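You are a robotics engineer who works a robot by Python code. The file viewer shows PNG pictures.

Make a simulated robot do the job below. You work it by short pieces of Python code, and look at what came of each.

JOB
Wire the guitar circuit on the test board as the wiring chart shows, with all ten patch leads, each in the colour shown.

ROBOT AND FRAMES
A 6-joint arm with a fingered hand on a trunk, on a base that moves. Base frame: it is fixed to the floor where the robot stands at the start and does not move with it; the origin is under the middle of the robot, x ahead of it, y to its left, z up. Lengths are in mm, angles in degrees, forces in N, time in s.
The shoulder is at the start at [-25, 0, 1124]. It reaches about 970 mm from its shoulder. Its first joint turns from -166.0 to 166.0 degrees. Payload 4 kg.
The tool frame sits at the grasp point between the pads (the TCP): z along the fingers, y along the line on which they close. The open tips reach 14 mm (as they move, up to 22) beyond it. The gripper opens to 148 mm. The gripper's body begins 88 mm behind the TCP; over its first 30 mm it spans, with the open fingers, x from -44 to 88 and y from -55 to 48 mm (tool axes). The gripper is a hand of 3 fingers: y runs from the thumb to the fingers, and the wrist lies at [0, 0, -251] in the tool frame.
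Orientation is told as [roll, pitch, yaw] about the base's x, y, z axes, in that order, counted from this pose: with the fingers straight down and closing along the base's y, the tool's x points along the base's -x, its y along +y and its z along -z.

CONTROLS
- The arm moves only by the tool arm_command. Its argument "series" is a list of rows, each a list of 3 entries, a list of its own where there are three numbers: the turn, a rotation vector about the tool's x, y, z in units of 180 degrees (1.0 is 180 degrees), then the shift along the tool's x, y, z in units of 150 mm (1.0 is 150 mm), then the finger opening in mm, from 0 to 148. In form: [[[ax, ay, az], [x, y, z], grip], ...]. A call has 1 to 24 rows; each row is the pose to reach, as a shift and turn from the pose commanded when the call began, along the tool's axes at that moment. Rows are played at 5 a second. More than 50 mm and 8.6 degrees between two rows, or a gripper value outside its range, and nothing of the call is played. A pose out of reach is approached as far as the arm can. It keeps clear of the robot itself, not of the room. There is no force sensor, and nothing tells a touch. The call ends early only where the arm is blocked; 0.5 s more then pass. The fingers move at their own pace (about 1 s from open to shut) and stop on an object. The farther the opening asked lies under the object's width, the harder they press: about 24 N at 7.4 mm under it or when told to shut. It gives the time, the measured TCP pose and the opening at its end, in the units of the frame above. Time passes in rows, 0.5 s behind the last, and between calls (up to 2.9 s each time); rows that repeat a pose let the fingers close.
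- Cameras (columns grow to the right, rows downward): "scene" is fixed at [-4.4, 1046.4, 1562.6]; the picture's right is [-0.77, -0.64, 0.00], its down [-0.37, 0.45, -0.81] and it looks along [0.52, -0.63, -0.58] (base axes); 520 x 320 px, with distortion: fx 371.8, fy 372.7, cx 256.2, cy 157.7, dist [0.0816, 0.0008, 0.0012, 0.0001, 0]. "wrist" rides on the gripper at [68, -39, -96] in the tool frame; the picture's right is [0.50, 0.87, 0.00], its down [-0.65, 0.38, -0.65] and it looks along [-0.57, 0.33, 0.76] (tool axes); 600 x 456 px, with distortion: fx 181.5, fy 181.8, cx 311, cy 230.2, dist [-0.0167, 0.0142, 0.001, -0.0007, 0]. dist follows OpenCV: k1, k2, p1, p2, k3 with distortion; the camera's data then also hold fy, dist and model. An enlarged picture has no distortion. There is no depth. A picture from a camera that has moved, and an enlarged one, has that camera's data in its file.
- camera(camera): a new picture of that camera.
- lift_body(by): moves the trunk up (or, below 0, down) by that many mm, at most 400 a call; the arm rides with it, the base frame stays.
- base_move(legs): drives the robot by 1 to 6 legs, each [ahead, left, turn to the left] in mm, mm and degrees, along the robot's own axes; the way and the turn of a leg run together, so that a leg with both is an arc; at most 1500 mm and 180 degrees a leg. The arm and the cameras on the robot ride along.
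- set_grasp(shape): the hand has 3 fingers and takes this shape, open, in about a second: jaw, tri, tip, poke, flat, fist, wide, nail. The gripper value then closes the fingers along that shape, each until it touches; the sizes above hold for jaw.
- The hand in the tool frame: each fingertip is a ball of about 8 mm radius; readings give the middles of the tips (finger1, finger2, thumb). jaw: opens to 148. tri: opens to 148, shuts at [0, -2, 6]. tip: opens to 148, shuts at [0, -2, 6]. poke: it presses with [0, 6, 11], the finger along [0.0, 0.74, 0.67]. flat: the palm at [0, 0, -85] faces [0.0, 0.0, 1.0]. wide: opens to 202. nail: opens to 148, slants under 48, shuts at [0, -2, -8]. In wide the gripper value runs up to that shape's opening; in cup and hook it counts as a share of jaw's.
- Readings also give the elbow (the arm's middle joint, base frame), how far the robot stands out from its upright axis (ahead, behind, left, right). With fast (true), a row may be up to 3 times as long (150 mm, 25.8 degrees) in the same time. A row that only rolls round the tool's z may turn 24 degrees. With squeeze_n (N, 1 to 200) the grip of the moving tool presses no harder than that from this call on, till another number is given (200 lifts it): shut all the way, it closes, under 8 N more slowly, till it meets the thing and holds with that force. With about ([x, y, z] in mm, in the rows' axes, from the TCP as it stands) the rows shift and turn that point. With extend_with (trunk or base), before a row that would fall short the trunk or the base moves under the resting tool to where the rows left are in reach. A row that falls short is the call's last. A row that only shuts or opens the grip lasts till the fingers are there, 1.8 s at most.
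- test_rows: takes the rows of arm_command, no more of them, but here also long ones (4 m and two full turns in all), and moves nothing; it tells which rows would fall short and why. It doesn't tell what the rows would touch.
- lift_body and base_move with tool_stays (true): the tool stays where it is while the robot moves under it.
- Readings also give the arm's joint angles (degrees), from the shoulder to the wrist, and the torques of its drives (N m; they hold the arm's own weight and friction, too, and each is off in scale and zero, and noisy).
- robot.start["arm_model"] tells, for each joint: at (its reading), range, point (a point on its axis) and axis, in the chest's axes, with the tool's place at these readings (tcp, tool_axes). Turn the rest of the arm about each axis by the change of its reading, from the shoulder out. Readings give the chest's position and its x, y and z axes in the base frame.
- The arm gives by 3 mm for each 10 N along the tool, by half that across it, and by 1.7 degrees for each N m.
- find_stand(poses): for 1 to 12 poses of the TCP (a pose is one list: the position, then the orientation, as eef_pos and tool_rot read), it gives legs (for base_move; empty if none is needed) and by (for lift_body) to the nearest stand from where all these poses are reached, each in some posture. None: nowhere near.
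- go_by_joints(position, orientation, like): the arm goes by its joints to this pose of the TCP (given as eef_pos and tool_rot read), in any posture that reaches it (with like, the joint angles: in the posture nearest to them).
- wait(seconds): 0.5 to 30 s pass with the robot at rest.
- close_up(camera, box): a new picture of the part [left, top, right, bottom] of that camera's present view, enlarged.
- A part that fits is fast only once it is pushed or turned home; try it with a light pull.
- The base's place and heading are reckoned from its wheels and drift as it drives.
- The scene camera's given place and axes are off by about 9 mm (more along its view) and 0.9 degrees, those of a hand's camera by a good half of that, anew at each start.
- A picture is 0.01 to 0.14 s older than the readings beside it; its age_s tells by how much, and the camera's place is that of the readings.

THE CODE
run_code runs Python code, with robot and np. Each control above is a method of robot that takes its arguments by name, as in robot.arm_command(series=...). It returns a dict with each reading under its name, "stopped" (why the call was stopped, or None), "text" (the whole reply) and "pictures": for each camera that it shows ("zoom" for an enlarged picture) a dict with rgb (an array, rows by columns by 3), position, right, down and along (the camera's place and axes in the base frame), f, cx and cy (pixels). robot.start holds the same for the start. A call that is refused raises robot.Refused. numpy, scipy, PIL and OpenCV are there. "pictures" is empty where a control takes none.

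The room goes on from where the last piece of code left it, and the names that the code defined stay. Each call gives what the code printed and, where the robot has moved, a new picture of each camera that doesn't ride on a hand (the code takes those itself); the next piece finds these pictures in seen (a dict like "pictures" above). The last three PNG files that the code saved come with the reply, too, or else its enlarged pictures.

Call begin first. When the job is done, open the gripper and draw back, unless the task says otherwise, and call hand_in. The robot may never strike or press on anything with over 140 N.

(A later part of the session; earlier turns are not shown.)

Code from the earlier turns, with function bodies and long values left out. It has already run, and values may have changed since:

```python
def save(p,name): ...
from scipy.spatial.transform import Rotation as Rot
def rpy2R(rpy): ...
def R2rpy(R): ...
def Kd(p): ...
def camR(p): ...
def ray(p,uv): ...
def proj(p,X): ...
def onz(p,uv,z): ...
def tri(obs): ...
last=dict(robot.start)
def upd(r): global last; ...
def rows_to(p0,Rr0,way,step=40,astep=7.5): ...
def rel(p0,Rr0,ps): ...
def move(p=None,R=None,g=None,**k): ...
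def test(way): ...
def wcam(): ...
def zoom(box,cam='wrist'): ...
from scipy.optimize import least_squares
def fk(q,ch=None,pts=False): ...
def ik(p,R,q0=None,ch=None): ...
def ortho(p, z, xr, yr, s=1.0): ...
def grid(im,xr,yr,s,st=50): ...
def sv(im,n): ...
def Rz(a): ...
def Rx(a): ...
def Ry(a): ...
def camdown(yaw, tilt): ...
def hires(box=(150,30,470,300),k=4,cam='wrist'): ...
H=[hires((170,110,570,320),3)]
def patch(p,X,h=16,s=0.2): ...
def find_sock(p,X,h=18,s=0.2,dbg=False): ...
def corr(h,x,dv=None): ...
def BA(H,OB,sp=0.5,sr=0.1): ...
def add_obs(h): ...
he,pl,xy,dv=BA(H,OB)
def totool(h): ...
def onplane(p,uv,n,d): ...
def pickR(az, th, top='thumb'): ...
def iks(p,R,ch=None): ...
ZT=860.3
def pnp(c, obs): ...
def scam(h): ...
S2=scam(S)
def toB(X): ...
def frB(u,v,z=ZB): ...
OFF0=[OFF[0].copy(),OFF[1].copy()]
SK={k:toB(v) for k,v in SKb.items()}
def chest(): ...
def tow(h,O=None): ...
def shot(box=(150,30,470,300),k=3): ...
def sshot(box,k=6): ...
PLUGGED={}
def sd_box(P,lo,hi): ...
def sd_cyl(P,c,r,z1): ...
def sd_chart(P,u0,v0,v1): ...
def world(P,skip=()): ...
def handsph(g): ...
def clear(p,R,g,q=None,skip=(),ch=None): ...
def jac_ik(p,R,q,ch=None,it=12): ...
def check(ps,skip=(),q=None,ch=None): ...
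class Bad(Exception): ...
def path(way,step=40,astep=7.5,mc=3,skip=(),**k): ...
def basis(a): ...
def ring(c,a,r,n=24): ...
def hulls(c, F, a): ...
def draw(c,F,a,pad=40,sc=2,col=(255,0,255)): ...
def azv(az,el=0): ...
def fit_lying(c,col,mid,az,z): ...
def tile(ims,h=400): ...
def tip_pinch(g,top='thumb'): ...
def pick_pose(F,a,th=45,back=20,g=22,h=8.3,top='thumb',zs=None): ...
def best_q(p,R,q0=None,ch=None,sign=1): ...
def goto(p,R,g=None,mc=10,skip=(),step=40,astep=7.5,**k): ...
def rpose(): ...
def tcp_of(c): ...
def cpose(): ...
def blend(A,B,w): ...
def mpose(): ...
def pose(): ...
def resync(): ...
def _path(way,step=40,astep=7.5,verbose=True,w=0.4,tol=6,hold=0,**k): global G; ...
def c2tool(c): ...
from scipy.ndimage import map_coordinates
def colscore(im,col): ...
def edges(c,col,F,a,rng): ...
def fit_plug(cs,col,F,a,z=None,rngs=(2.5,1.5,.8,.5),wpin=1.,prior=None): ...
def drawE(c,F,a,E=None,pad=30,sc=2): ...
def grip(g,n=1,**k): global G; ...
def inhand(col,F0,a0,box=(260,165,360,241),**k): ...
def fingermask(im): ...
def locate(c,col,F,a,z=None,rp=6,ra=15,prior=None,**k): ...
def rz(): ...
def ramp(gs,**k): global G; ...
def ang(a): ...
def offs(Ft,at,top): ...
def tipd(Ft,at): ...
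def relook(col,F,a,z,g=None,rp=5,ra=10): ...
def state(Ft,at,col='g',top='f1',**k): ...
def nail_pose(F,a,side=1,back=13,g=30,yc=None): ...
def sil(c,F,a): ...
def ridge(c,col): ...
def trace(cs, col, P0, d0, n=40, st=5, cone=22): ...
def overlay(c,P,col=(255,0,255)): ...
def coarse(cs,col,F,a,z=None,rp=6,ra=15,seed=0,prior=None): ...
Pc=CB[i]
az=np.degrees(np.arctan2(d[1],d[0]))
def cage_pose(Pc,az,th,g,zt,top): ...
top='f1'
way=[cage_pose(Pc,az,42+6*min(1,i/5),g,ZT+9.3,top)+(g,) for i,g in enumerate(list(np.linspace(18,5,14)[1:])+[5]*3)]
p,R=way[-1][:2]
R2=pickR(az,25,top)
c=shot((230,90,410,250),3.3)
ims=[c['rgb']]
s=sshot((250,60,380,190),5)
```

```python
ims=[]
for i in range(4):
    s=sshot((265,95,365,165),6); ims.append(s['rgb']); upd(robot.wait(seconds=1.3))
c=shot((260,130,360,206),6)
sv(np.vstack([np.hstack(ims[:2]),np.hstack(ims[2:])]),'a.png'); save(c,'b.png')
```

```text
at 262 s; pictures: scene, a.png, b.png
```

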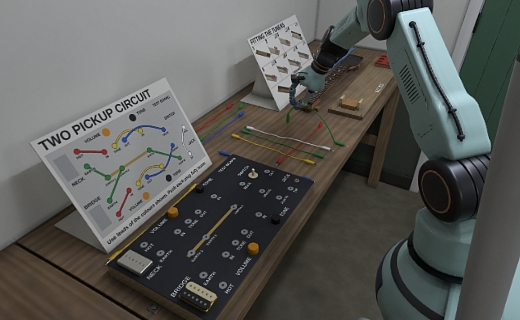

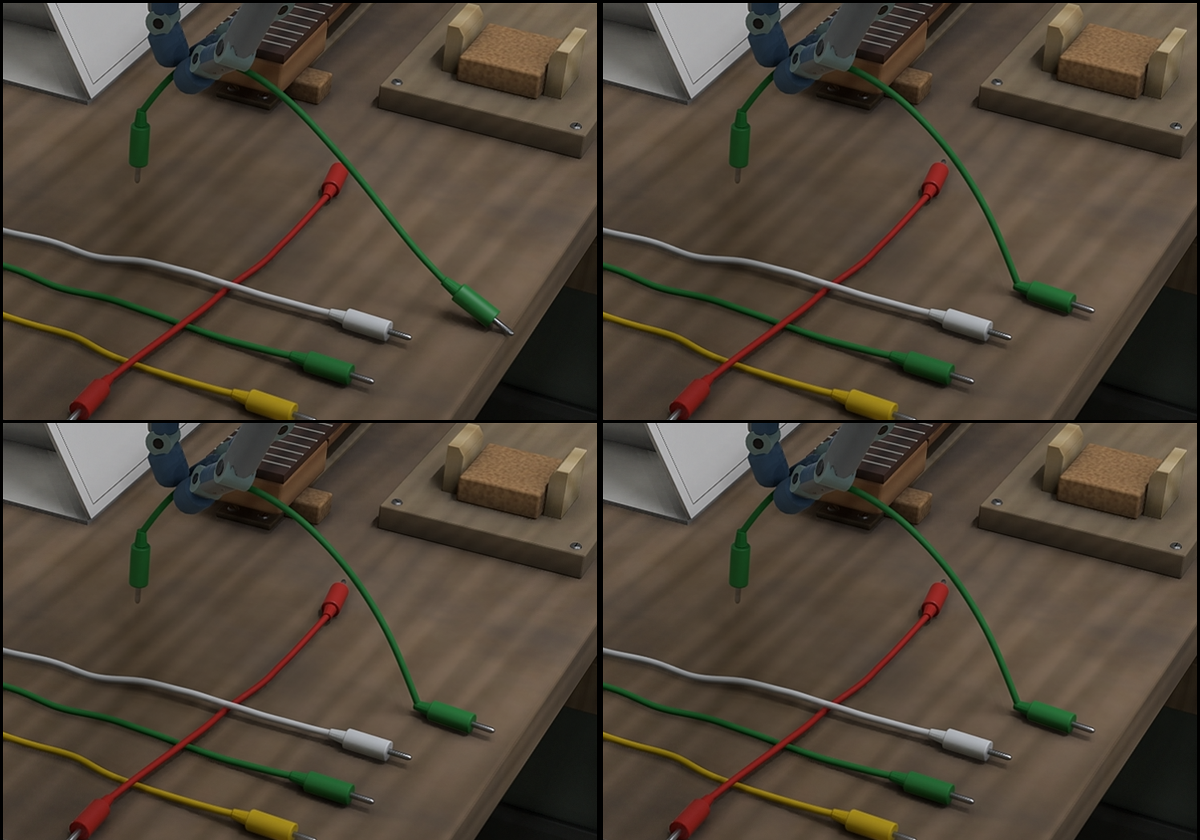

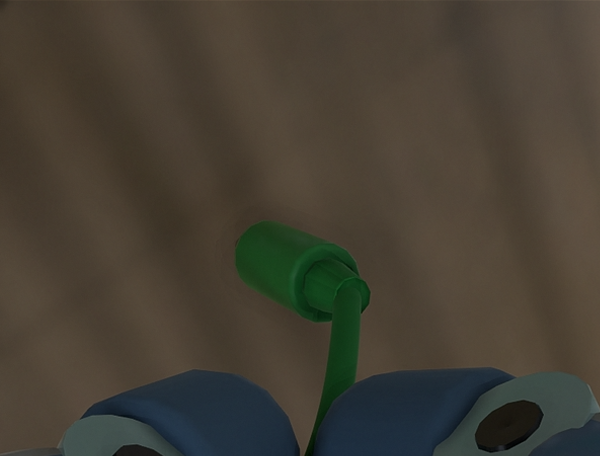

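```python
Rn=pickR(70,15,'f1')
for P in ([150,250,1170],[185,385,985]): print(best_q(np.array(P,float),Rn))
path([((190,-270,1165),pickR(5,15,'f1'))],step=25)
goto((170,260,1165),Rn,step=25,astep=4,hold=5)
s=sshot((120,20,330,290),2.5); save(s,'a.png'); print(*rz())
c=shot((150,60,470,330),2); save(c,'b.png')
```

```text
[-7.49  5.58  0.   93.92 13.57 66.77 -8.74]
[-21.91  25.83   0.    96.02  12.84  41.95   1.21]
at [ 190.23 -270.33 1165.35] gap 3.8 q [44. 36.  0. 50. 17. 79.  9.] clr (125.4, 'bench', 20)
at [ 170.15  260.32 1165.06] gap 3.4 q [-9.  9.  0. 90. 13. 66. -7.] clr (225.8, 'switch', 20)
r [ 9.8  9.3 11.1] z [5.9 6.  5.5] 3.4 270.4
at 272 s; pictures: scene, a.png, b.png
```

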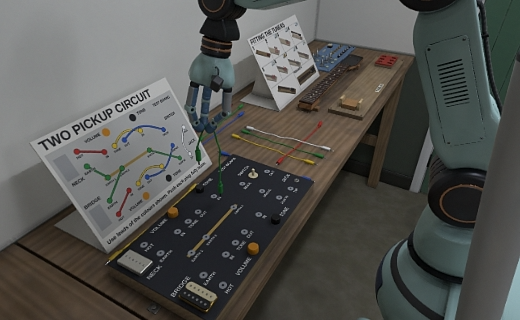

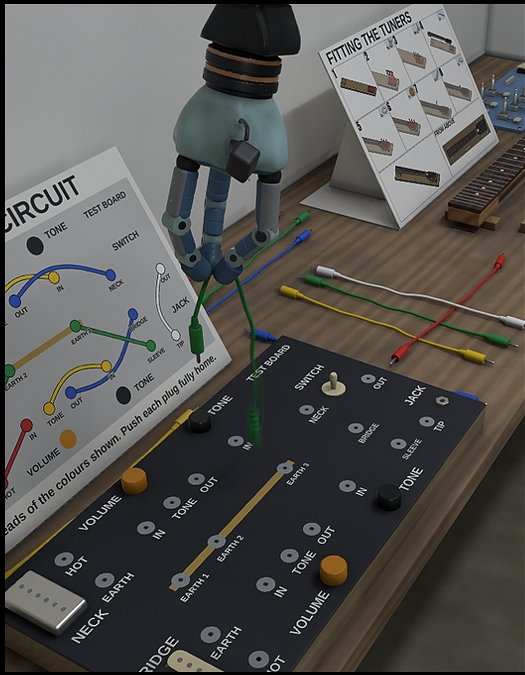

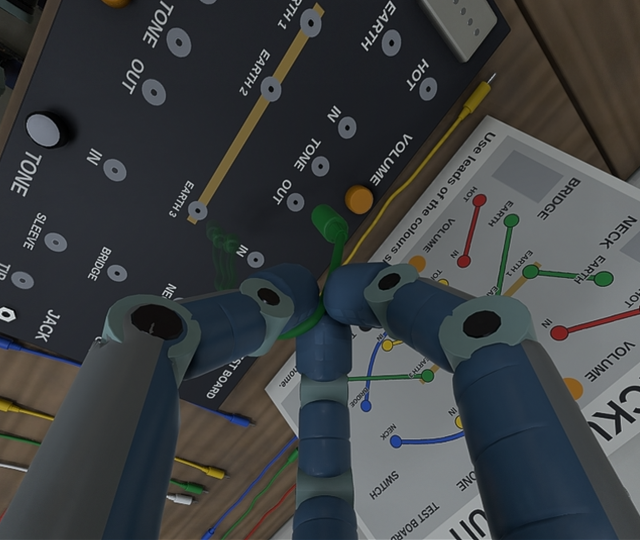

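```python
upd(robot.wait(seconds=2))
path([((168,262,1120),Rn),((172,300,1060),Rn),((185,385,1005),Rn)],step=12,hold=8)
def sbox(X,h=45):
    u=proj(tow(S2,OFF0),X)[0]; return (u[0]-h,u[1]-h*.62,u[0]+h,u[1]+h*.62)
def szoom(X,k=6):
    u=proj(tow(S2,OFF0),X)[0];w,h=520/k/2,320/k/2;x0=min(max(u[0]-w,0),520-2*w);y0=min(max(u[1]-h,0),320-2*h)
    return tow(scam(zoom([x0,y0,x0+2*w,y0+2*h],'scene')),OFF0)
def wzoom(X,k=6):
    c0=tow(corr(robot.camera(camera='wrist')['pictures']['wrist'],he))
    u=proj(c0,X)[0];w,h=600/k/2,456/k/2;x0=min(max(u[0]-w,0),600-2*w);y0=min(max(u[1]-h,0),456-2*h)
    return tow(corr(zoom([x0,y0,x0+2*w,y0+2*h]),he))
DOWN=np.array([0,0,-1.])
X0=np.array([197,417,945.])
c=wzoom(X0,4); s=szoom(X0,6); print(c['f'],s['f'],s['rgb'].shape)
F,a=locate([c,s],'g',X0-[0,0,10],DOWN,rp=10,ra=3); print(F,a,fit_plug.info)
sv(tile([drawE(c,F,a,fit_plug.E[0],pad=100),drawE(s,F,a,fit_plug.E[1],pad=60)],600),'a.png')
```

```text
at [ 185.19  385.12 1005.27] gap 3.6 q [-22.  24.   0.  95.  12.  44.   2.] clr (89.5, 'board', 10)
716.8 2226.4 (321, 520, 3)
[190.76 403.99 920.91] [ 0.01 -0.02 -1.  ] (105, 84)
at 282 s; pictures: scene, a.png
```

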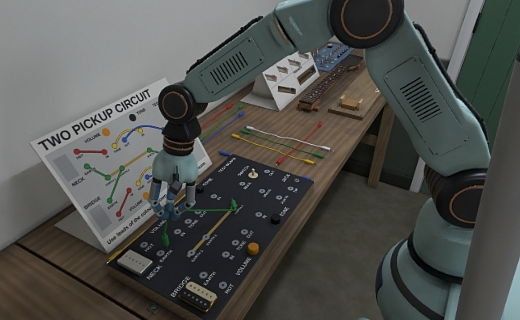

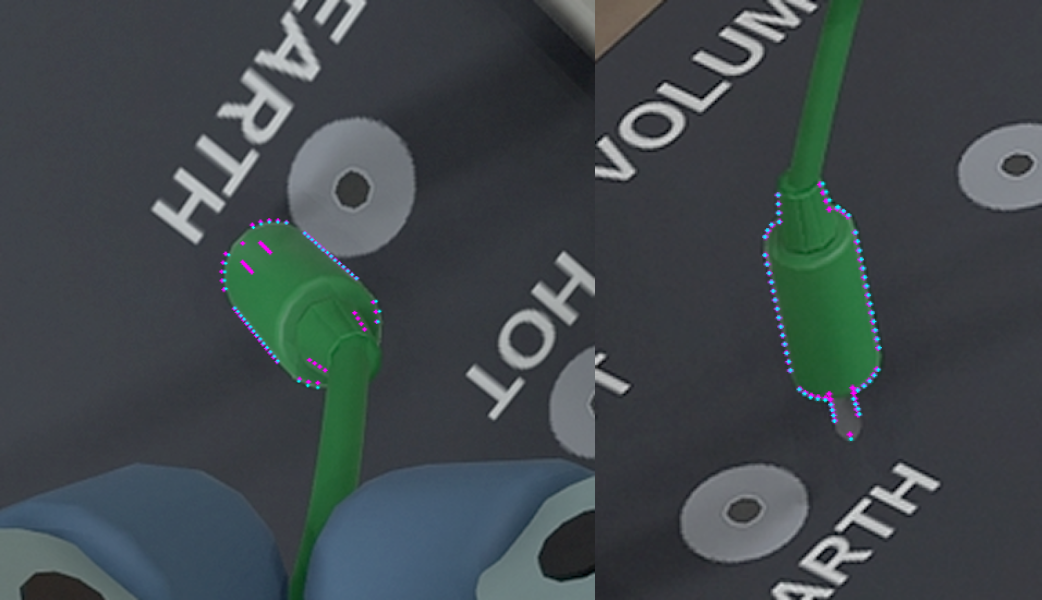

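```python
def fixcam(c,near=None,maxd=3.5,verbose=False):
    ds=[];ws=[]
    for k,X in SK.items():
        if k in PLUGGED: continue
        u=proj(c,X)[0];ppm=c['f']/((X-c['position'])@c['along'])
        if ppm<0 or not(9*ppm<u[0]<c['rgb'].shape[1]-9*ppm and 9*ppm<u[1]<c['rgb'].shape[0]-9*ppm): continue
        r=find_sock(c,X,h=15)
        if r is not None and r[1]>.72 and r[2]<.06 and np.linalg.norm(r[0]-X)<maxd:
            ds.append(X-r[0]);ws.append(1/(100+(0 if near is None else np.sum((X-near)**2))))
            if verbose: print(k,X-r[0],r[1:])
    q=dict(c);q['nfix']=len(ds)
    if ds: q['fix']=np.average(ds,0,ws);q['position']=c['position']+q['fix']
    return q
def look2(col,F,a,k=None,rp=2.5,ra=3,wk=4,**kw):
    c=fixcam(wzoom(F,wk),F); s=fixcam(szoom(F-a*5,6),F)
    F,a=locate([c,s],col,F,a,rp=rp,ra=ra,**kw); look2.c,look2.s,look2.E=c,s,fit_plug.E
    tip=F+13.5*a
    print('  tip',tip if k is None else tip-SK[k],'axis',a,fit_plug.info,[len(e) for e in fit_plug.E],'fix',c.get('fix'),s.get('fix'))
    return F,a
def show2(F,a,n='a.png'): sv(tile([drawE(look2.c,F,a,look2.E[0],pad=90),drawE(look2.s,F,a,look2.E[1],pad=50)],600),n)
K='NE'
for it,hz in enumerate((4,2)):
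    d=SK[K]+[0,0,hz]-(F+13.5*a)
    _path([(pose()[0]+d,Rn)],w=0,step=3,hold=8)
    F,a=look2('g',F+d,a,K)
show2(F,a)
```

```text
tip [-0.83 -1.26  3.08] axis [-0.02  0.02 -1.  ] (104, 85) [45, 59] fix None [0.16 0.03 0.  ]
  tip [-0.37 -0.89  2.11] axis [-0.03  0.01 -1.  ] (109, 83) [48, 61] fix None [ 0.12 -0.12  0.  ]
at 288 s; pictures: scene, a.png
```

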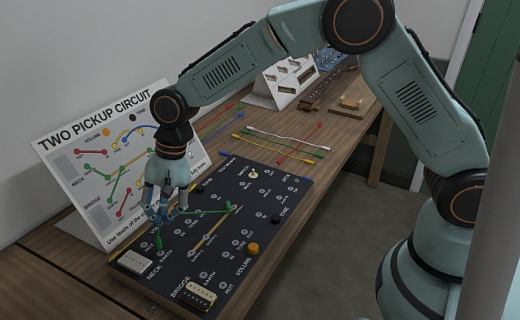

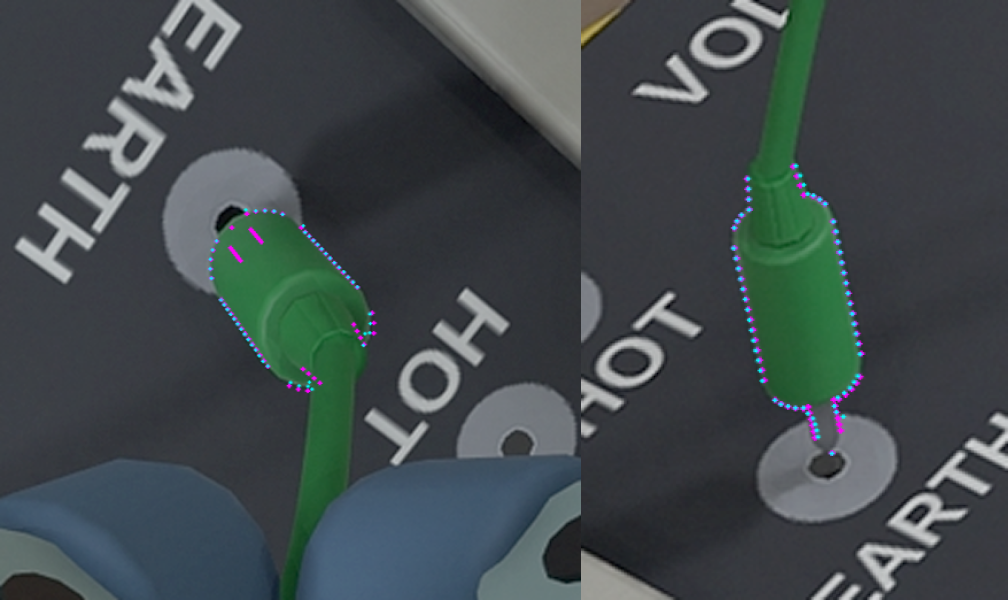

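```python
RS=8.6
def find_sock2(c,X,rng=2.5,free=False):
    ang_=np.linspace(0,2*np.pi,48,endpoint=False);E=np.stack([np.cos(ang_),np.sin(ang_),0*ang_],1);X=np.array(X,float);im=c['rgb'].astype('f4');Rr=RS
    for rg in (rng,1.0):
        t=np.arange(-rg-1.2,rg+1.21,.1);P=X+E[:,None]*(RS+t)[None,:,None];u=proj(c,P.reshape(-1,3))
        pr=np.stack([map_coordinates(im[...,j],[u[:,1],u[:,0]],order=1,cval=-1) for j in range(3)],-1).reshape(48,len(t),3)
        g=pr.mean(-1);sat=(pr.max(-1)-pr.min(-1))/(pr.max(-1)+5);pts=[]
        for i in range(48):
            if pr[i].min()<1: continue
            d=(g[i,:-8]-g[i,8:])[6:-6];ok=(sat[i,:-20]<.24)&(sat[i,20:]<.33)&(g[i,:-20]>1.45*g[i,20:]);s=d*ok;j=s.argmax()
            if s[j]>8 and 2<j<len(s)-3:
                jj=np.arange(max(0,j-5),min(len(s),j+6));w=np.clip(d[jj],0,None)**2;pts.append(X[:2]+E[i,:2]*(RS+t[10:-10][jj]@w/w.sum()))
        if len(pts)<14: return None
        pts=np.array(pts);f=lambda x:(np.linalg.norm(pts-x[:2],axis=1)-(x[2] if free else RS))/.12
        s=least_squares(f,np.r_[X[:2],RS],loss='cauchy');X=np.r_[s.x[:2],X[2]];inl=np.abs(s.fun)<2
    if inl.sum()<14: return None
    e=pts[inl]-X[:2];e/=np.linalg.norm(e,axis=1)[:,None]
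    if np.linalg.eigvalsh(e.T@e)[0]<3: return None
    return X,int(inl.sum()),s.x[2]
Hc=tow(corr(H[2],he),OFF0)
print([ (k,find_sock2(Hc,SK[k],free=True)) for k in ('E1','E2','BVT')])
RS=np.mean([find_sock2(Hc,SK[k],free=True)[2] for k in ('E1','E2','BVT','BVO')]);print(RS)
def fixcam(c,near=None,maxd=3.5,verbose=False):
    ds=[];ws=[]
    for k,X in SK.items():
        u=proj(c,X)[0];ppm=c['f']/((X-c['position'])@c['along'])
        if ppm<0 or not(0<u[0]<c['rgb'].shape[1] and 0<u[1]<c['rgb'].shape[0]): continue
        r=find_sock2(c,X)
        if r is not None and np.linalg.norm(r[0]-X)<maxd:
            ds.append(X-r[0]);ws.append(r[1]/(900+(0 if near is None else np.sum((X-near)**2))))
            if verbose: print(k,X-r[0],r[1:])
    q=dict(c);q['nfix']=len(ds)
    if ds: q['fix']=np.average(ds,0,ws);q['position']=c['position']+q['fix']
    return q
fixcam(look2.c,verbose=True);fixcam(look2.s,verbose=True)
F,a=look2('g',F,a,K); show2(F,a)
```

```text
[('E1', (array([139.09, 382.44, 900.3 ]), 34, np.float64(8.542815437951049))), ('E2', (array([139.18, 327.39, 900.3 ]), 34, np.float64(8.584967572308676))), ('BVT', (array([ 69.27, 307.28, 900.3 ]), 48, np.float64(8.643643903044488)))]
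8.589475681863046
E1 [0.53 0.42 0.  ] (20, np.float64(8.589475681863046))
NE [0.59 0.41 0.  ] (34, np.float64(8.589475681863046))
NH [0.68 0.28 0.  ] (27, np.float64(8.589475681863046))
NVT [ 0.21 -0.23  0.  ] (33, np.float64(8.589475681863046))
NVI [ 0.23 -0.23  0.  ] (48, np.float64(8.589475681863046))
E1 [ 0.24 -0.26  0.  ] (34, np.float64(8.589475681863046))
NE [ 0.26 -0.21  0.  ] (45, np.float64(8.589475681863046))
NH [ 0.23 -0.24  0.  ] (48, np.float64(8.589475681863046))
  tip [ 0.02 -0.63  3.25] axis [ 0.  0. -1.] (104, 90) [44, 60] fix [0.59 0.38 0.  ] [ 0.36 -0.18  0.  ]
at 288 s; pictures: a.png
```

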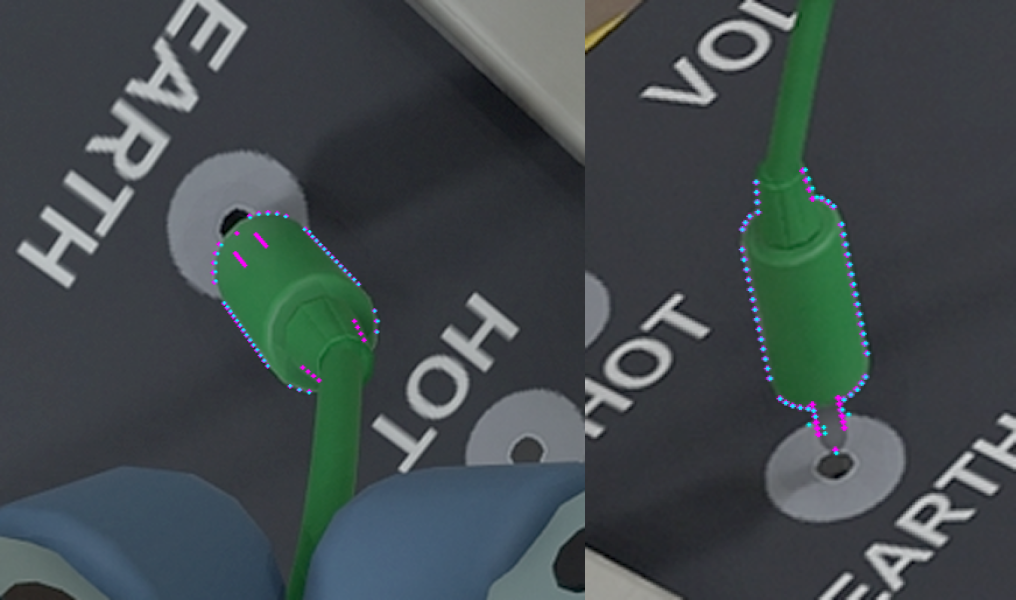

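```python
d=SK[K]+[0,0,1.5]-(F+13.5*a)
_path([(pose()[0]+d,Rn)],w=0,step=1,hold=4); F,a=look2('g',F+d,a,K)
d=SK[K]+[0,0,-5]-(F+13.5*a); d[:2]*=.7
_path([(pose()[0]+d,Rn)],w=0,step=1,hold=3); F,a=look2('g',F+d,a,K,ra=8,wpin=0); show2(F,a)
if a[2]<-.99:
    _path([(pose()[0]+[0,0,-10],Rn)],w=0,step=1.5,hold=3); F,a=look2('g',F+[0,0,-5],a,K,ra=8,rp=4,wpin=0); show2(F,a,'b.png')
```

```text
tip [-2.62 -2.21  0.5 ] axis [-0.03 -0.03 -1.  ] (95, 60) [36, 59] fix [-1.21 -0.32  0.  ] [ 0.28 -0.25  0.  ]
  tip [ 5.99 -2.91  0.22] axis [ 0.06 -0.21 -0.98] (97, 94) [41, 56] fix [-0.25 -0.6   0.  ] [ 0.42 -0.29  0.  ]
at 295 s; pictures: scene, a.png
```

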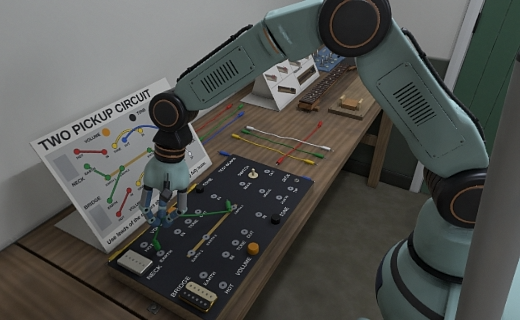

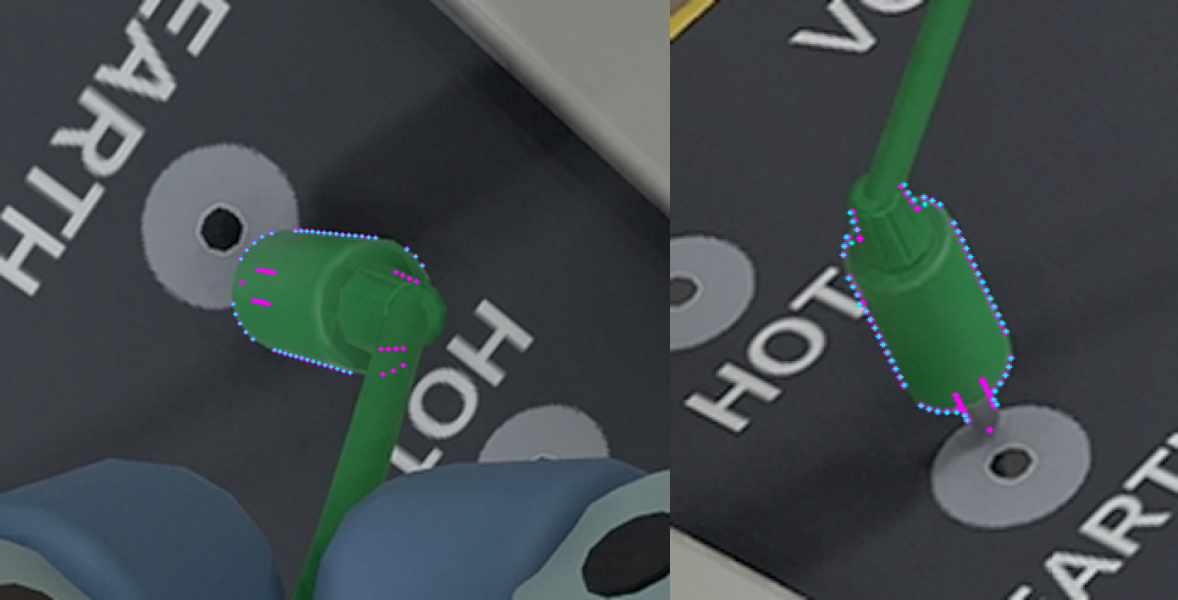

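```python
_path([(pose()[0]+[-1.8,-1.5,9],Rn)],w=0,step=1.5,hold=3)
F,a=SK[K]+[0,0,17],DOWN
for i in range(7):
    print(last['t'],end=' '); F,a=look2('g',F,DOWN,K,rp=4); upd(robot.wait(seconds=1.1))
```

```text
296.8   tip [-0.88  1.28  8.06] axis [-0.03  0.02 -1.  ] (111, 89) [49, 62] fix [-0.73 -0.58  0.  ] [ 0.38 -0.17  0.  ]
298.2   tip [ 1.14 -0.2   5.42] axis [ 0. -0. -1.] (107, 99) [45, 62] fix [-0.72 -0.62  0.  ] [ 0.38 -0.25  0.  ]
300.3   tip [1.1  0.42 5.35] axis [ 0.01  0.   -1.  ] (103, 99) [44, 59] fix [-0.76 -0.59  0.  ] [ 0.46 -0.31  0.  ]
301.5   tip [0.88 0.13 5.38] axis [-0. -0. -1.] (106, 101) [45, 61] fix [-0.75 -0.59  0.  ] [ 0.46 -0.31  0.  ]
302.7   tip [1.02 0.11 5.44] axis [ 0.01 -0.   -1.  ] (105, 101) [44, 61] fix [-0.74 -0.6   0.  ] [ 0.46 -0.31  0.  ]
303.8   tip [0.98 0.1  5.43] axis [ 0. -0. -1.] (105, 102) [44, 61] fix [-0.76 -0.59  0.  ] [ 0.46 -0.31  0.  ]
304.9   tip [0.89 0.08 5.58] axis [ 0. -0. -1.] (105, 102) [44, 61] fix [-0.75 -0.6   0.  ] [ 0.46 -0.31  0.  ]
at 306 s; pictures: scene, 648_zoom.png, 651_zoom.png, 652_zoom.png
```

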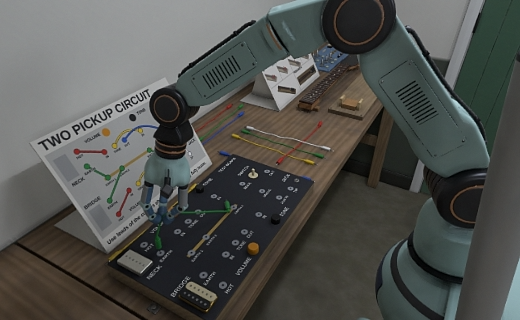

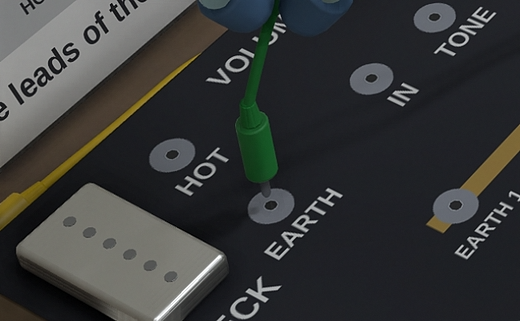

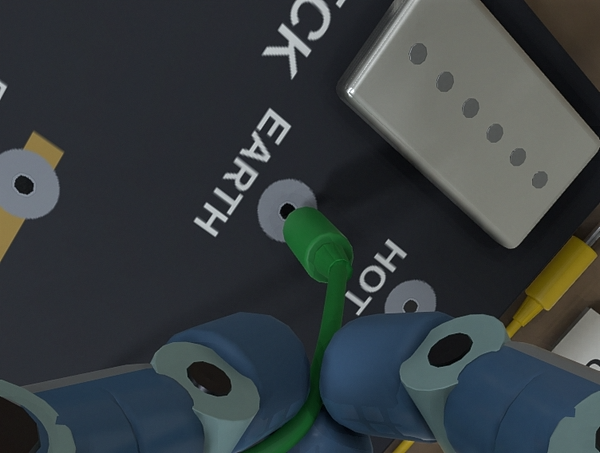

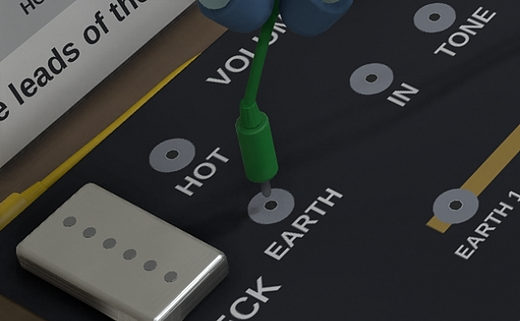

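```python
def nudge(d,step=1,wait=3):
    _path([(pose()[0]+d,pose()[1])],w=0,step=step)
    if wait: upd(robot.wait(seconds=wait))
for it in range(5):
    e=F+13.5*a-SK[K]
    if np.hypot(*e[:2])<.4 and e[2]<2.2: break
    d=np.array([0,0,1.5])-e; nudge(d,.6); F,a=look2('g',F+d,DOWN,K)
nudge([0,0,-5],.5,1); F,a=look2('g',F+[0,0,-4],a,K,ra=8,wpin=0); show2(F,a)
if (F+13.5*a-SK[K])[2]<-1.5:
    nudge([0,0,-12],1.5,1); F,a=look2('g',F+[0,0,-5],a,K,ra=8,rp=4,wpin=0); show2(F,a,'b.png')
```

```text
tip [-3.4  -1.15  0.34] axis [ 0.04 -0.03 -1.  ] (100, 91) [44, 56] fix [ 0.15 -0.15  0.  ] [ 0.38 -0.36  0.  ]
  tip [3.12 1.51 2.1 ] axis [ 0.01 -0.01 -1.  ] (102, 83) [44, 58] fix [ 0.19 -0.43  0.  ] [ 0.38 -0.19  0.  ]
  tip [-1.93 -3.2   0.09] axis [-0.1   0.02 -0.99] (106, 95) [48, 58] fix [-1.29  0.29  0.  ] [ 0.37 -0.36  0.  ]
  tip [ 1.83 -1.05  0.95] axis [ 0. -0. -1.] (103, 98) [44, 59] fix [-0.05  0.41  0.  ] [ 0.44 -0.29  0.  ]
  tip [-0.97 -0.23  1.16] axis [ 0.   -0.01 -1.  ] (101, 91) [44, 57] fix [-0.08  0.71  0.  ] [ 0.29 -0.25  0.  ]
  tip [ 0.17 -0.06 -1.76] axis [-0.04 -0.09 -1.  ] (99, 95) [44, 55] fix [ 0.08 -0.58  0.  ] [ 0.43 -0.3   0.  ]
  tip [ 1.22 -1.1  -2.09] axis [-0.15 -0.34 -0.93] (99, 85) [46, 53] fix [ 0.62 -0.39  0.  ] [ 0.39 -0.34  0.  ]
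at 336 s; pictures: scene, a.png, b.png
```

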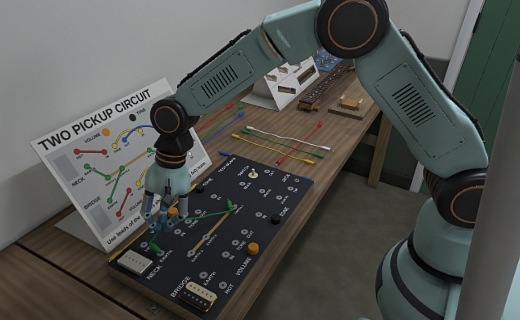

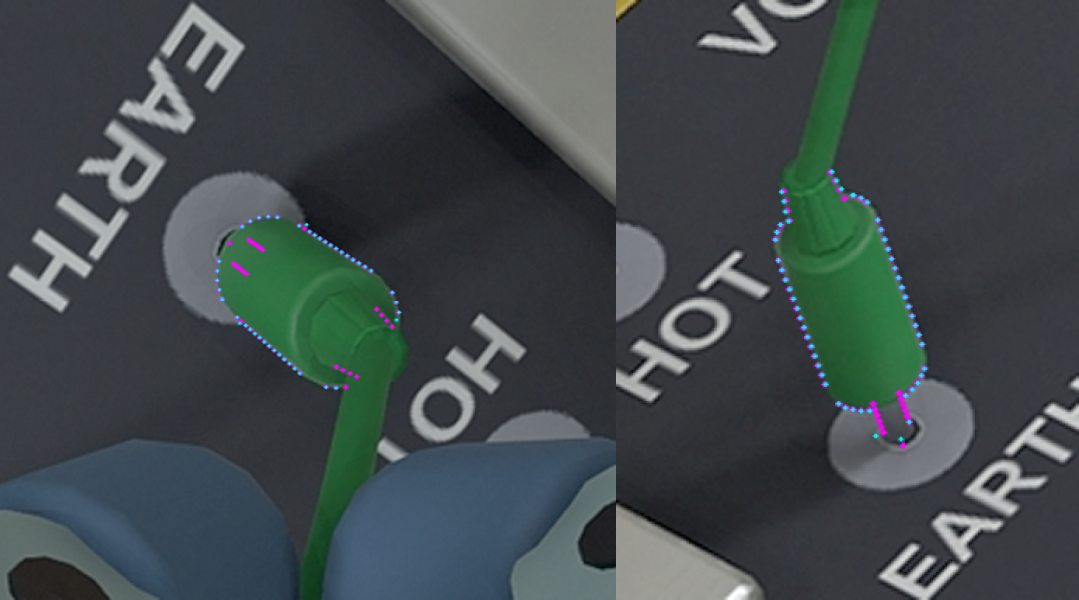

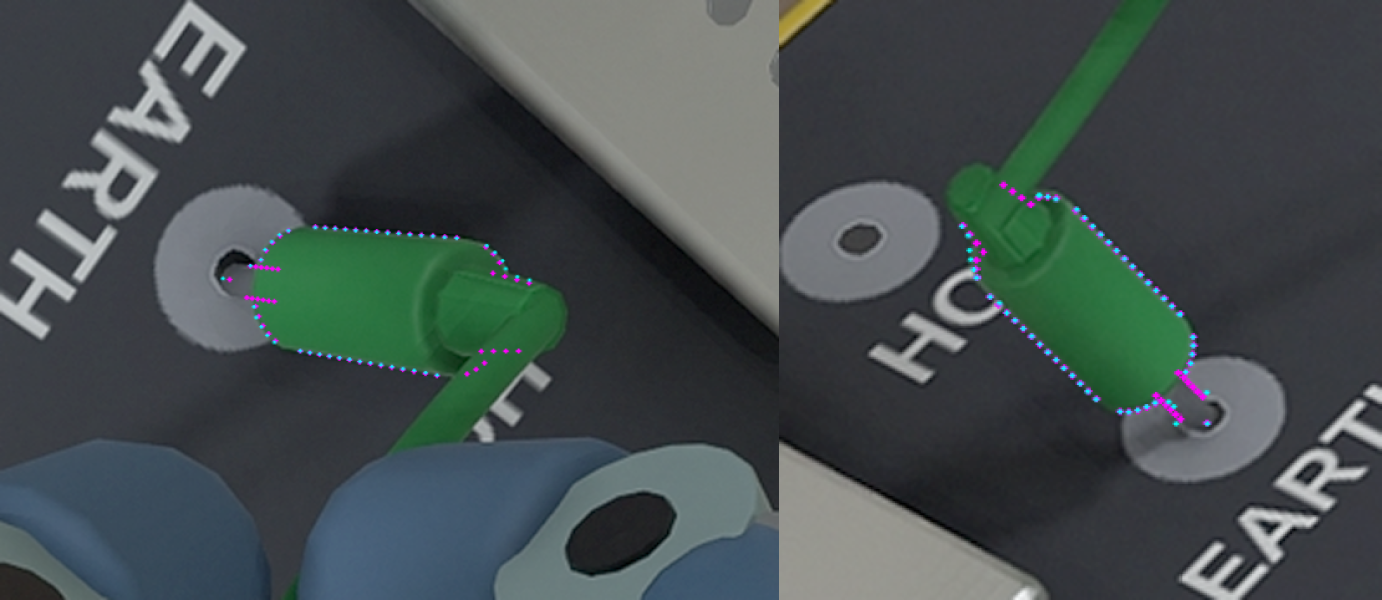

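```python
nudge([0,0,35],4,1)
def pnpcam(box=(150,40,470,283),k=1.87):
    c=tow(corr(zoom(box),he));obs=[]
    for kk,X in SK.items():
        u=proj(c,X)[0]
        if (X-c['position'])@c['along']>0 and 0<u[0]<600 and 0<u[1]<456:
            r=find_sock2(c,X)
            if r is not None and r[1]>22: obs.append((X,proj(c,r[0])[0]))
    X=np.array([o[0] for o in obs]);U=np.array([o[1] for o in obs])
    f=lambda x:np.r_[(proj(corr(c,np.zeros(6),x),X)-U).ravel()/.15,x[:3]/.1,x[3:]/.7]
    s=least_squares(f,np.zeros(6),loss='soft_l1');q=corr(c,np.zeros(6),s.x);q['n']=len(obs);q['dx']=s.x
    return q
def ppose(**k): return tcp_of(pnpcam(**k))
q=pnpcam();print(q['n'],q['dx'])
P0,R0_=ppose();C0_=pose()[0]
for d in ([2,0,0],[-2,0,0],[1,0,0],[1,0,0],[1,0,0],[-.5,0,0],[0,2,0],[0,-2,0],[0,-1,0],[0,0,-2],[0,0,-2],[0,0,2]):
    nudge(d,1,0);P1,R1=ppose();upd(robot.wait(seconds=1));P2,R2_=ppose()
    print(d,'err',P1-P0-(pose()[0]-C0_),'later',P2-P0-(pose()[0]-C0_),np.degrees(Rot.from_matrix(R2_@R0_.T).as_rotvec()))
```

```text
6 [ 0.    0.02  0.05 -0.06 -0.1   2.05]
[2, 0, 0] err [ 0.24 -0.18 -0.79] later [ 0.07 -0.19 -0.87] [ 0.03  0.05 -0.02]
[-2, 0, 0] err [ 0.43  0.3  -0.02] later [0.64 0.28 0.08] [-0.01  0.03 -0.03]
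[1, 0, 0] err [-0.35  0.28  0.07] later [-0.34  0.27  0.09] [-0.    0.03 -0.03]
[1, 0, 0] err [ 0.28 -0.08  0.01] later [ 0.1  -0.04 -0.07] [-0.03  0.06 -0.01]
[1, 0, 0] err [ 0.03  0.38 -0.04] later [-0.08  0.38 -0.11] [-0.01  0.05 -0.02]
[-0.5, 0, 0] err [ 0.43  0.39 -0.11] later [ 0.43  0.37 -0.09] [-0.    0.05 -0.03]
[0, 2, 0] err [ 0.51  0.31 -0.12] later [ 0.5   0.25 -0.16] [-0.    0.02 -0.02]
[0, -2, 0] err [ 0.35  0.72 -0.25] later [ 0.31  0.87 -0.19] [ 0.01  0.09 -0.02]
[0, -1, 0] err [1.08 0.34 0.72] later [1.07 0.47 0.79] [ 0.04  0.08 -0.01]
[0, 0, -2] err [ 0.34  0.02 -0.03] later [0.39 0.06 0.05] [ 0.02  0.14 -0.04]
[0, 0, -2] err [0.02 0.67 0.44] later [-0.02  0.67  0.49] [ 0.    0.06 -0.02]
[0, 0, 2] err [-0.1   0.59  1.14] later [-0.01  0.55  1.  ] [ 0.04  0.06 -0.04]
at 365 s; pictures: scene, 738_zoom.png, 740_zoom.png, 742_zoom.png
```

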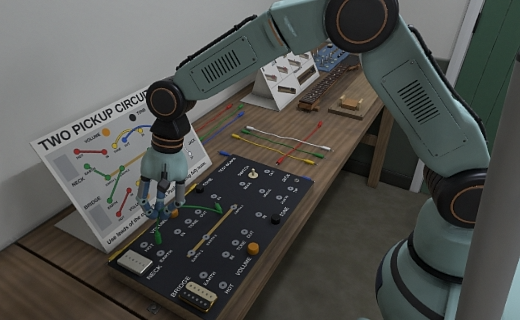

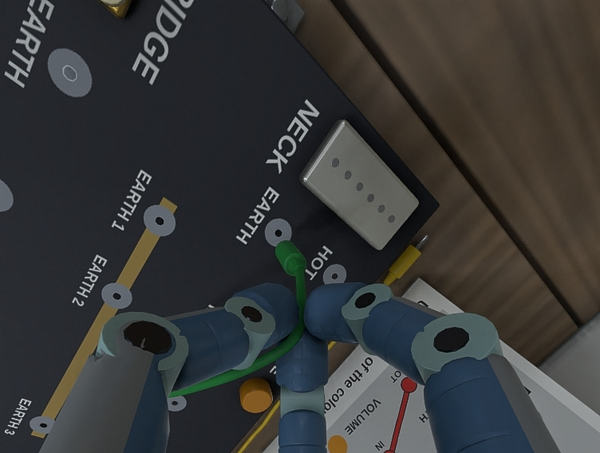

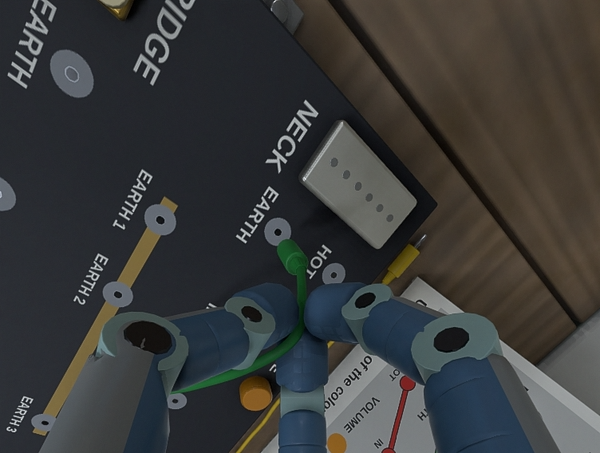

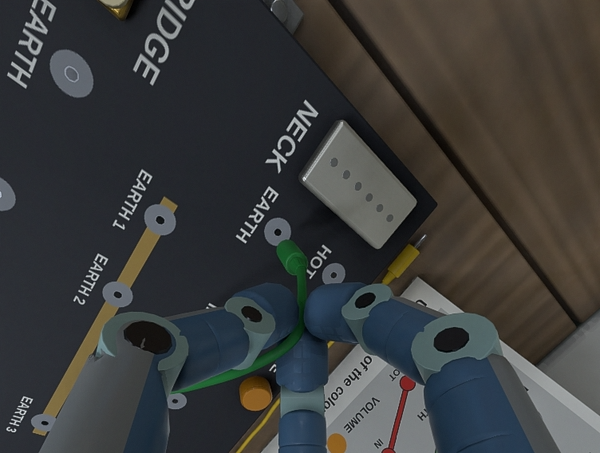

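```python
path([((170,340,1165),Rn)],step=25)
Rd=pickR(-90,15,'f1')
goto((100,215,1165),Rd,step=25,astep=5); upd(robot.wait(seconds=3))
path([((100,215,1110),Rd),((100,170,1050),Rd),((100,60,990),pickR(-90,30,'f1')),((100,-25,965),pickR(-90,40,'f1'))],step=12,astep=3); upd(robot.wait(seconds=2))
X0=np.array([100,-65,905.])
c=wzoom(X0,3); s=szoom(X0+[0,40,0],4)
F,a=locate([c,s],'g',X0-[0,0,10],DOWN,rp=10,ra=3); print(F,a,fit_plug.info)
sv(tile([drawE(c,F,a,fit_plug.E[0],pad=200),s['rgb']],600),'a.png')
```

```text
at [ 170.11  339.89 1164.47] gap 3.6 q [-18.  11.   0.  87.  11.  65.   3.] clr (117.7, 'puN', 0)
Traceback (most recent call last):
  File "code64", line 4, in <module>
    goto((100,215,1165),Rd,step=25,astep=5); upd(robot.wait(seconds=3))
    ~~~~^^^^^^^^^^^^^^^^^^^^^^^^^^^^^^^^^^^
  File "code24", line 15, in goto
    if q1 is None: raise Bad('no ik')
                   ^^^^^^^^^^^^^^^^^^
Bad: no ik
at 367 s; pictures: scene
```

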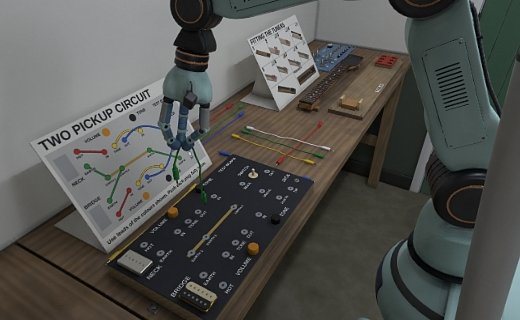

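```python
for P,Rr in [((100,215,1165),pickR(-90,15,'f1')),((100,215,1165),pickR(-70,15,'f1')),((100,60,990),pickR(-90,30,'f1')),((100,-25,965),pickR(-90,40,'f1')),((100,0,920),pickR(-90,45,'f1')),((100,-40,890),pickR(-90,20,'f1')),((100,-40,890),pickR(-90,20,'thumb'))]:
    print(P,[q.round() for q in iks(P,Rr)])
```

```text
(100, 215, 1165) [array([-20.,   5.,   0.,  96., 163., -77.,  -6.])]
(100, 215, 1165) [array([-21.,   1.,   0., 101., -19.,  71., 156.]), array([-21.,   1.,   0., 101., 161., -71., -24.])]
(100, 60, 990) [array([ -7.,  16.,   0., 116., 139., -51.,   5.])]
(100, -25, 965) [array([  -0.,   22.,    0.,  118.,  -58.,   49., -165.]), array([ -0.,  22.,   0., 118., 122., -49.,  15.])]
(100, 0, 920) [array([  -6.,   30.,    0.,  118.,  -65.,   52., -151.]), array([ -6.,  30.,   0., 118., 115., -52.,  29.])]
(100, -40, 890) [array([ 12.,  27.,   0., 116., -38.,  30., 170.]), array([ 12.,  27.,   0., 116., 142., -30., -10.])]
(100, -40, 890) [array([ 12.,  27.,   0., 116., -38.,  30., -70.]), array([ 12.,  27.,   0., 116., 142., -30., 110.])]
at 367 s; pictures: none, as the robot has not moved
```

```python
AZ=-120; dv=azv(AZ); E0=np.array([85,0,0.])
Rd=pickR(AZ,15,'f1')
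goto(E0-dv*205+[0,0,1165],Rd,step=25,astep=5); upd(robot.wait(seconds=3))
path([(E0-dv*205+[0,0,1110],Rd),(E0-dv*160+[0,0,1050],Rd),(E0-dv*60+[0,0,990],pickR(AZ,30,'f1')),(E0+dv*35+[0,0,965],pickR(AZ,40,'f1'))],step=12,astep=3); upd(robot.wait(seconds=2))
X0=E0+dv*75+[0,0,905.]
c=wzoom(X0,3); s=szoom(X0+[0,40,0],4)
F,a=locate([c,s],'g',X0-[0,0,10],DOWN,rp=10,ra=3); print(F,a,fit_plug.info)
sv(tile([drawE(c,F,a,fit_plug.E[0],pad=200),s['rgb']],600),'a.png')
```

```text
at [ 187.17  177.2  1165.55] gap 3.6 q [ -11.   21.    0.   72.  -13.   90. -169.] clr (237.7, 'chart', 26)
at [ 67.33 -30.81 965.05] gap 3.6 q [   3.   27.    0.  108.  -40.   64. -158.] clr (53.7, 'board', 10)
[ 58.95 -43.77 880.84] [-0.03 -0.   -1.  ] (87, 66)
at 392 s; pictures: scene, a.png
```

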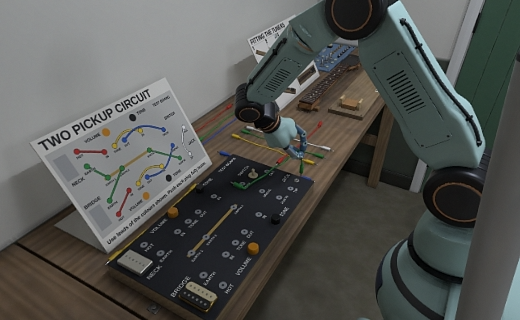

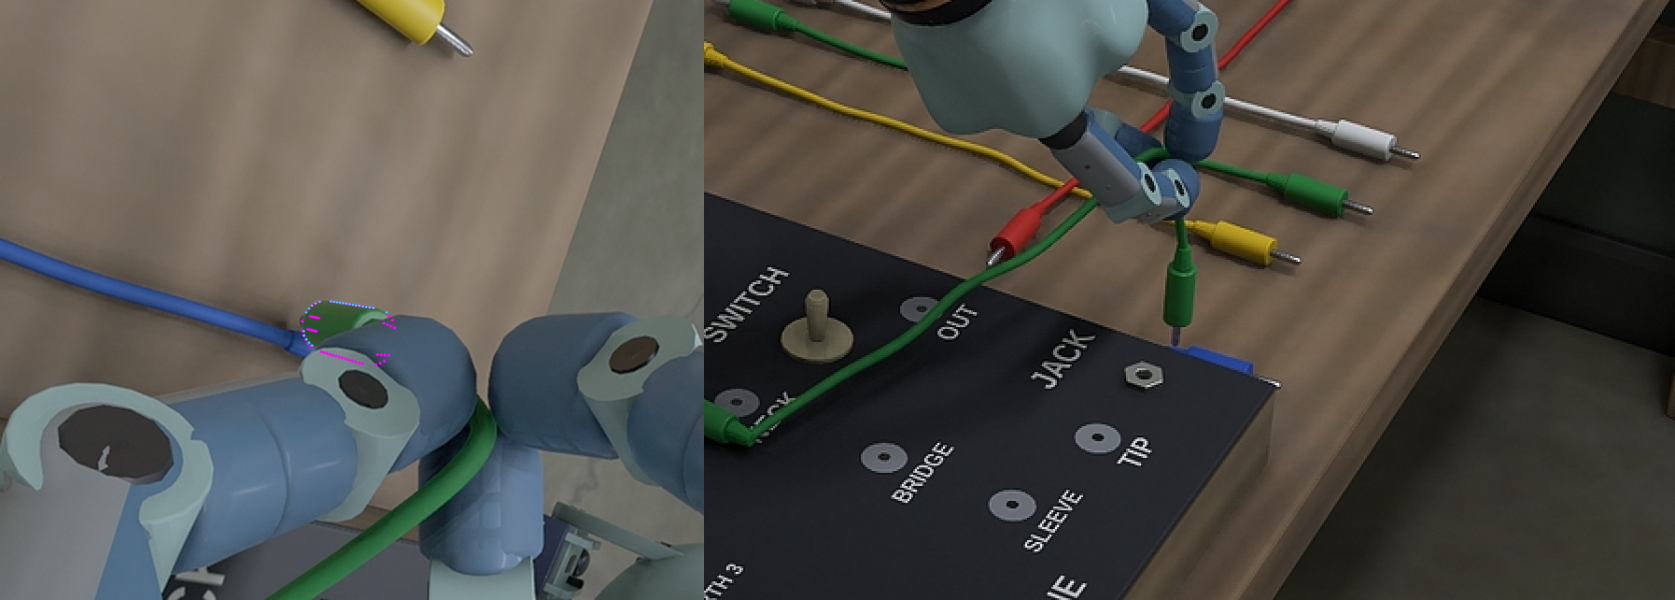

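```python
R40=pickR(AZ,40,'f1');R48=pickR(AZ,48,'f1')
path([(E0+dv*72+[0,0,963],R40)],step=6,hold=8)
path([(E0+dv*72+[0,0,956],R40),(E0+dv*50+[0,0,945],R40),(E0+dv*25+[0,0,932],R48),(E0+dv*0+[0,0,921],R48)],step=4,astep=2,hold=3,mc=1)
X0=E0+dv*60+[0,0,885.]
c=wzoom(X0,3); s=szoom(X0+[0,20,0],6)
sv(tile([c['rgb'],s['rgb']],600),'a.png')
```

```text
at [ 48.99 -62.38 962.73] gap 3.6 q [   7.   26.    0.  112.  -42.   60. -158.] clr (55.5, 'board', 11)
at [ 85.11  -0.01 921.43] gap 3.6 q [  -3.   38.    0.  102.  -42.   70. -149.] clr (4.8, 'board', 10)
at 401 s; pictures: scene, a.png
```

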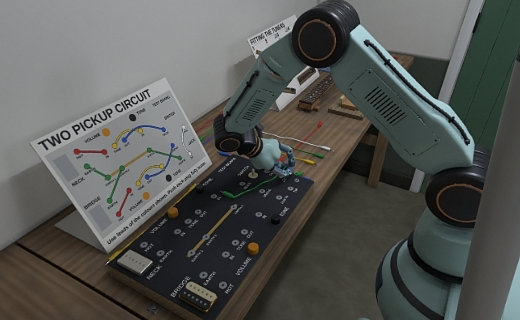

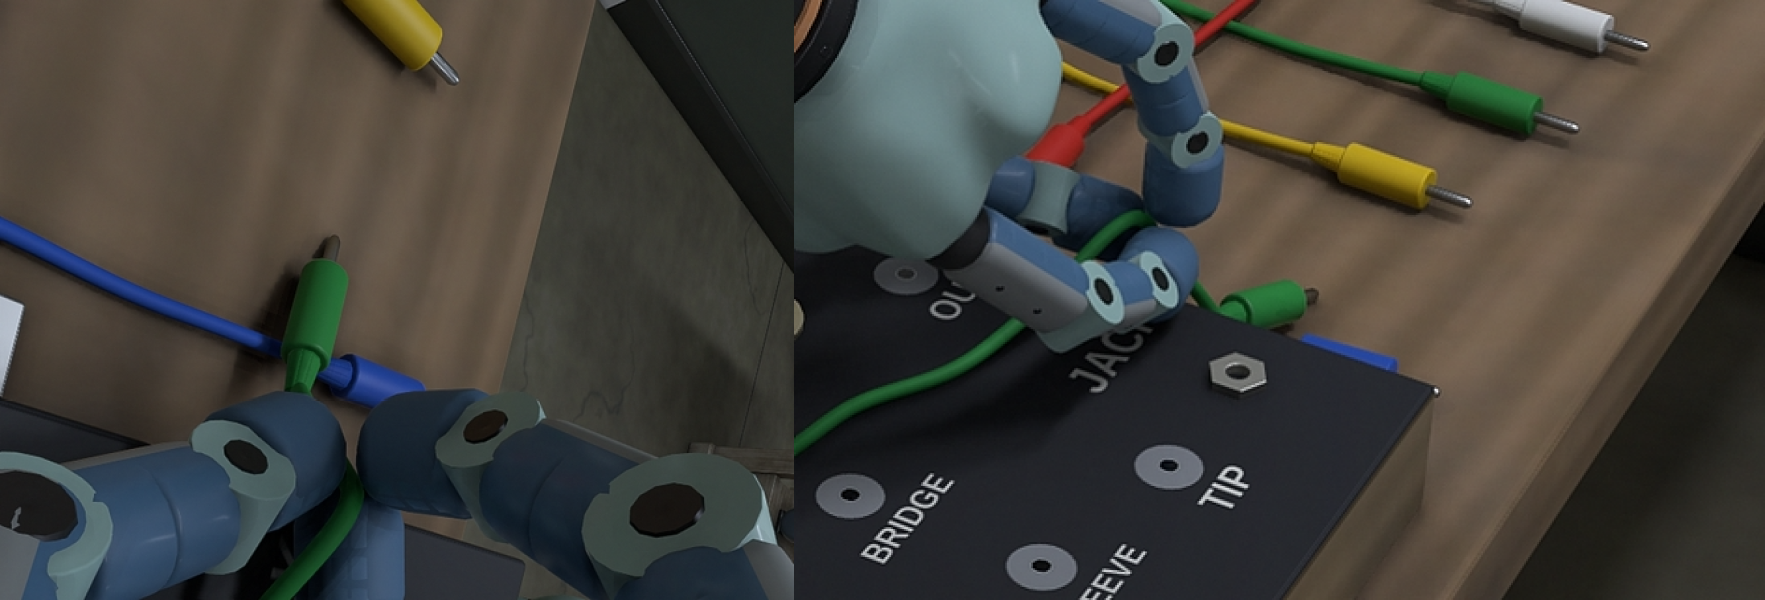

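```python
ramp(np.linspace(6,24,8)); 
pp,RR=pose(); path([(pp+[0,0,30]-dv*5,RR)],step=6,hold=2)
X0=E0+dv*40+[0,0,885.]
s=szoom(X0+[0,30,0],6);upd(robot.wait(seconds=4))
c=wzoom(X0,4); s2=szoom(X0+[0,30,0],6)
F,a=locate([c,s2],'g',E0+dv*65+[0,0,870.],azv(AZ+10,-30),rp=8,ra=15); print(F,a,fit_plug.info)
sv(tile([s['rgb'],s2['rgb']],500),'a.png'); sv(tile([drawE(c,F,a,fit_plug.E[0],pad=150),drawE(s2,F,a,fit_plug.E[1],pad=60)],500),'b.png')
```

```text
at [ 87.7    4.09 951.3 ] gap 23.0 q [  -4.   35.    0.  101.  -41.   73. -151.] clr (6.7, 'board', 10)
[ 64.1  -57.69 865.91] [-0.22 -0.92 -0.33] (99, 74)
at 408 s; pictures: scene, a.png, b.png
```

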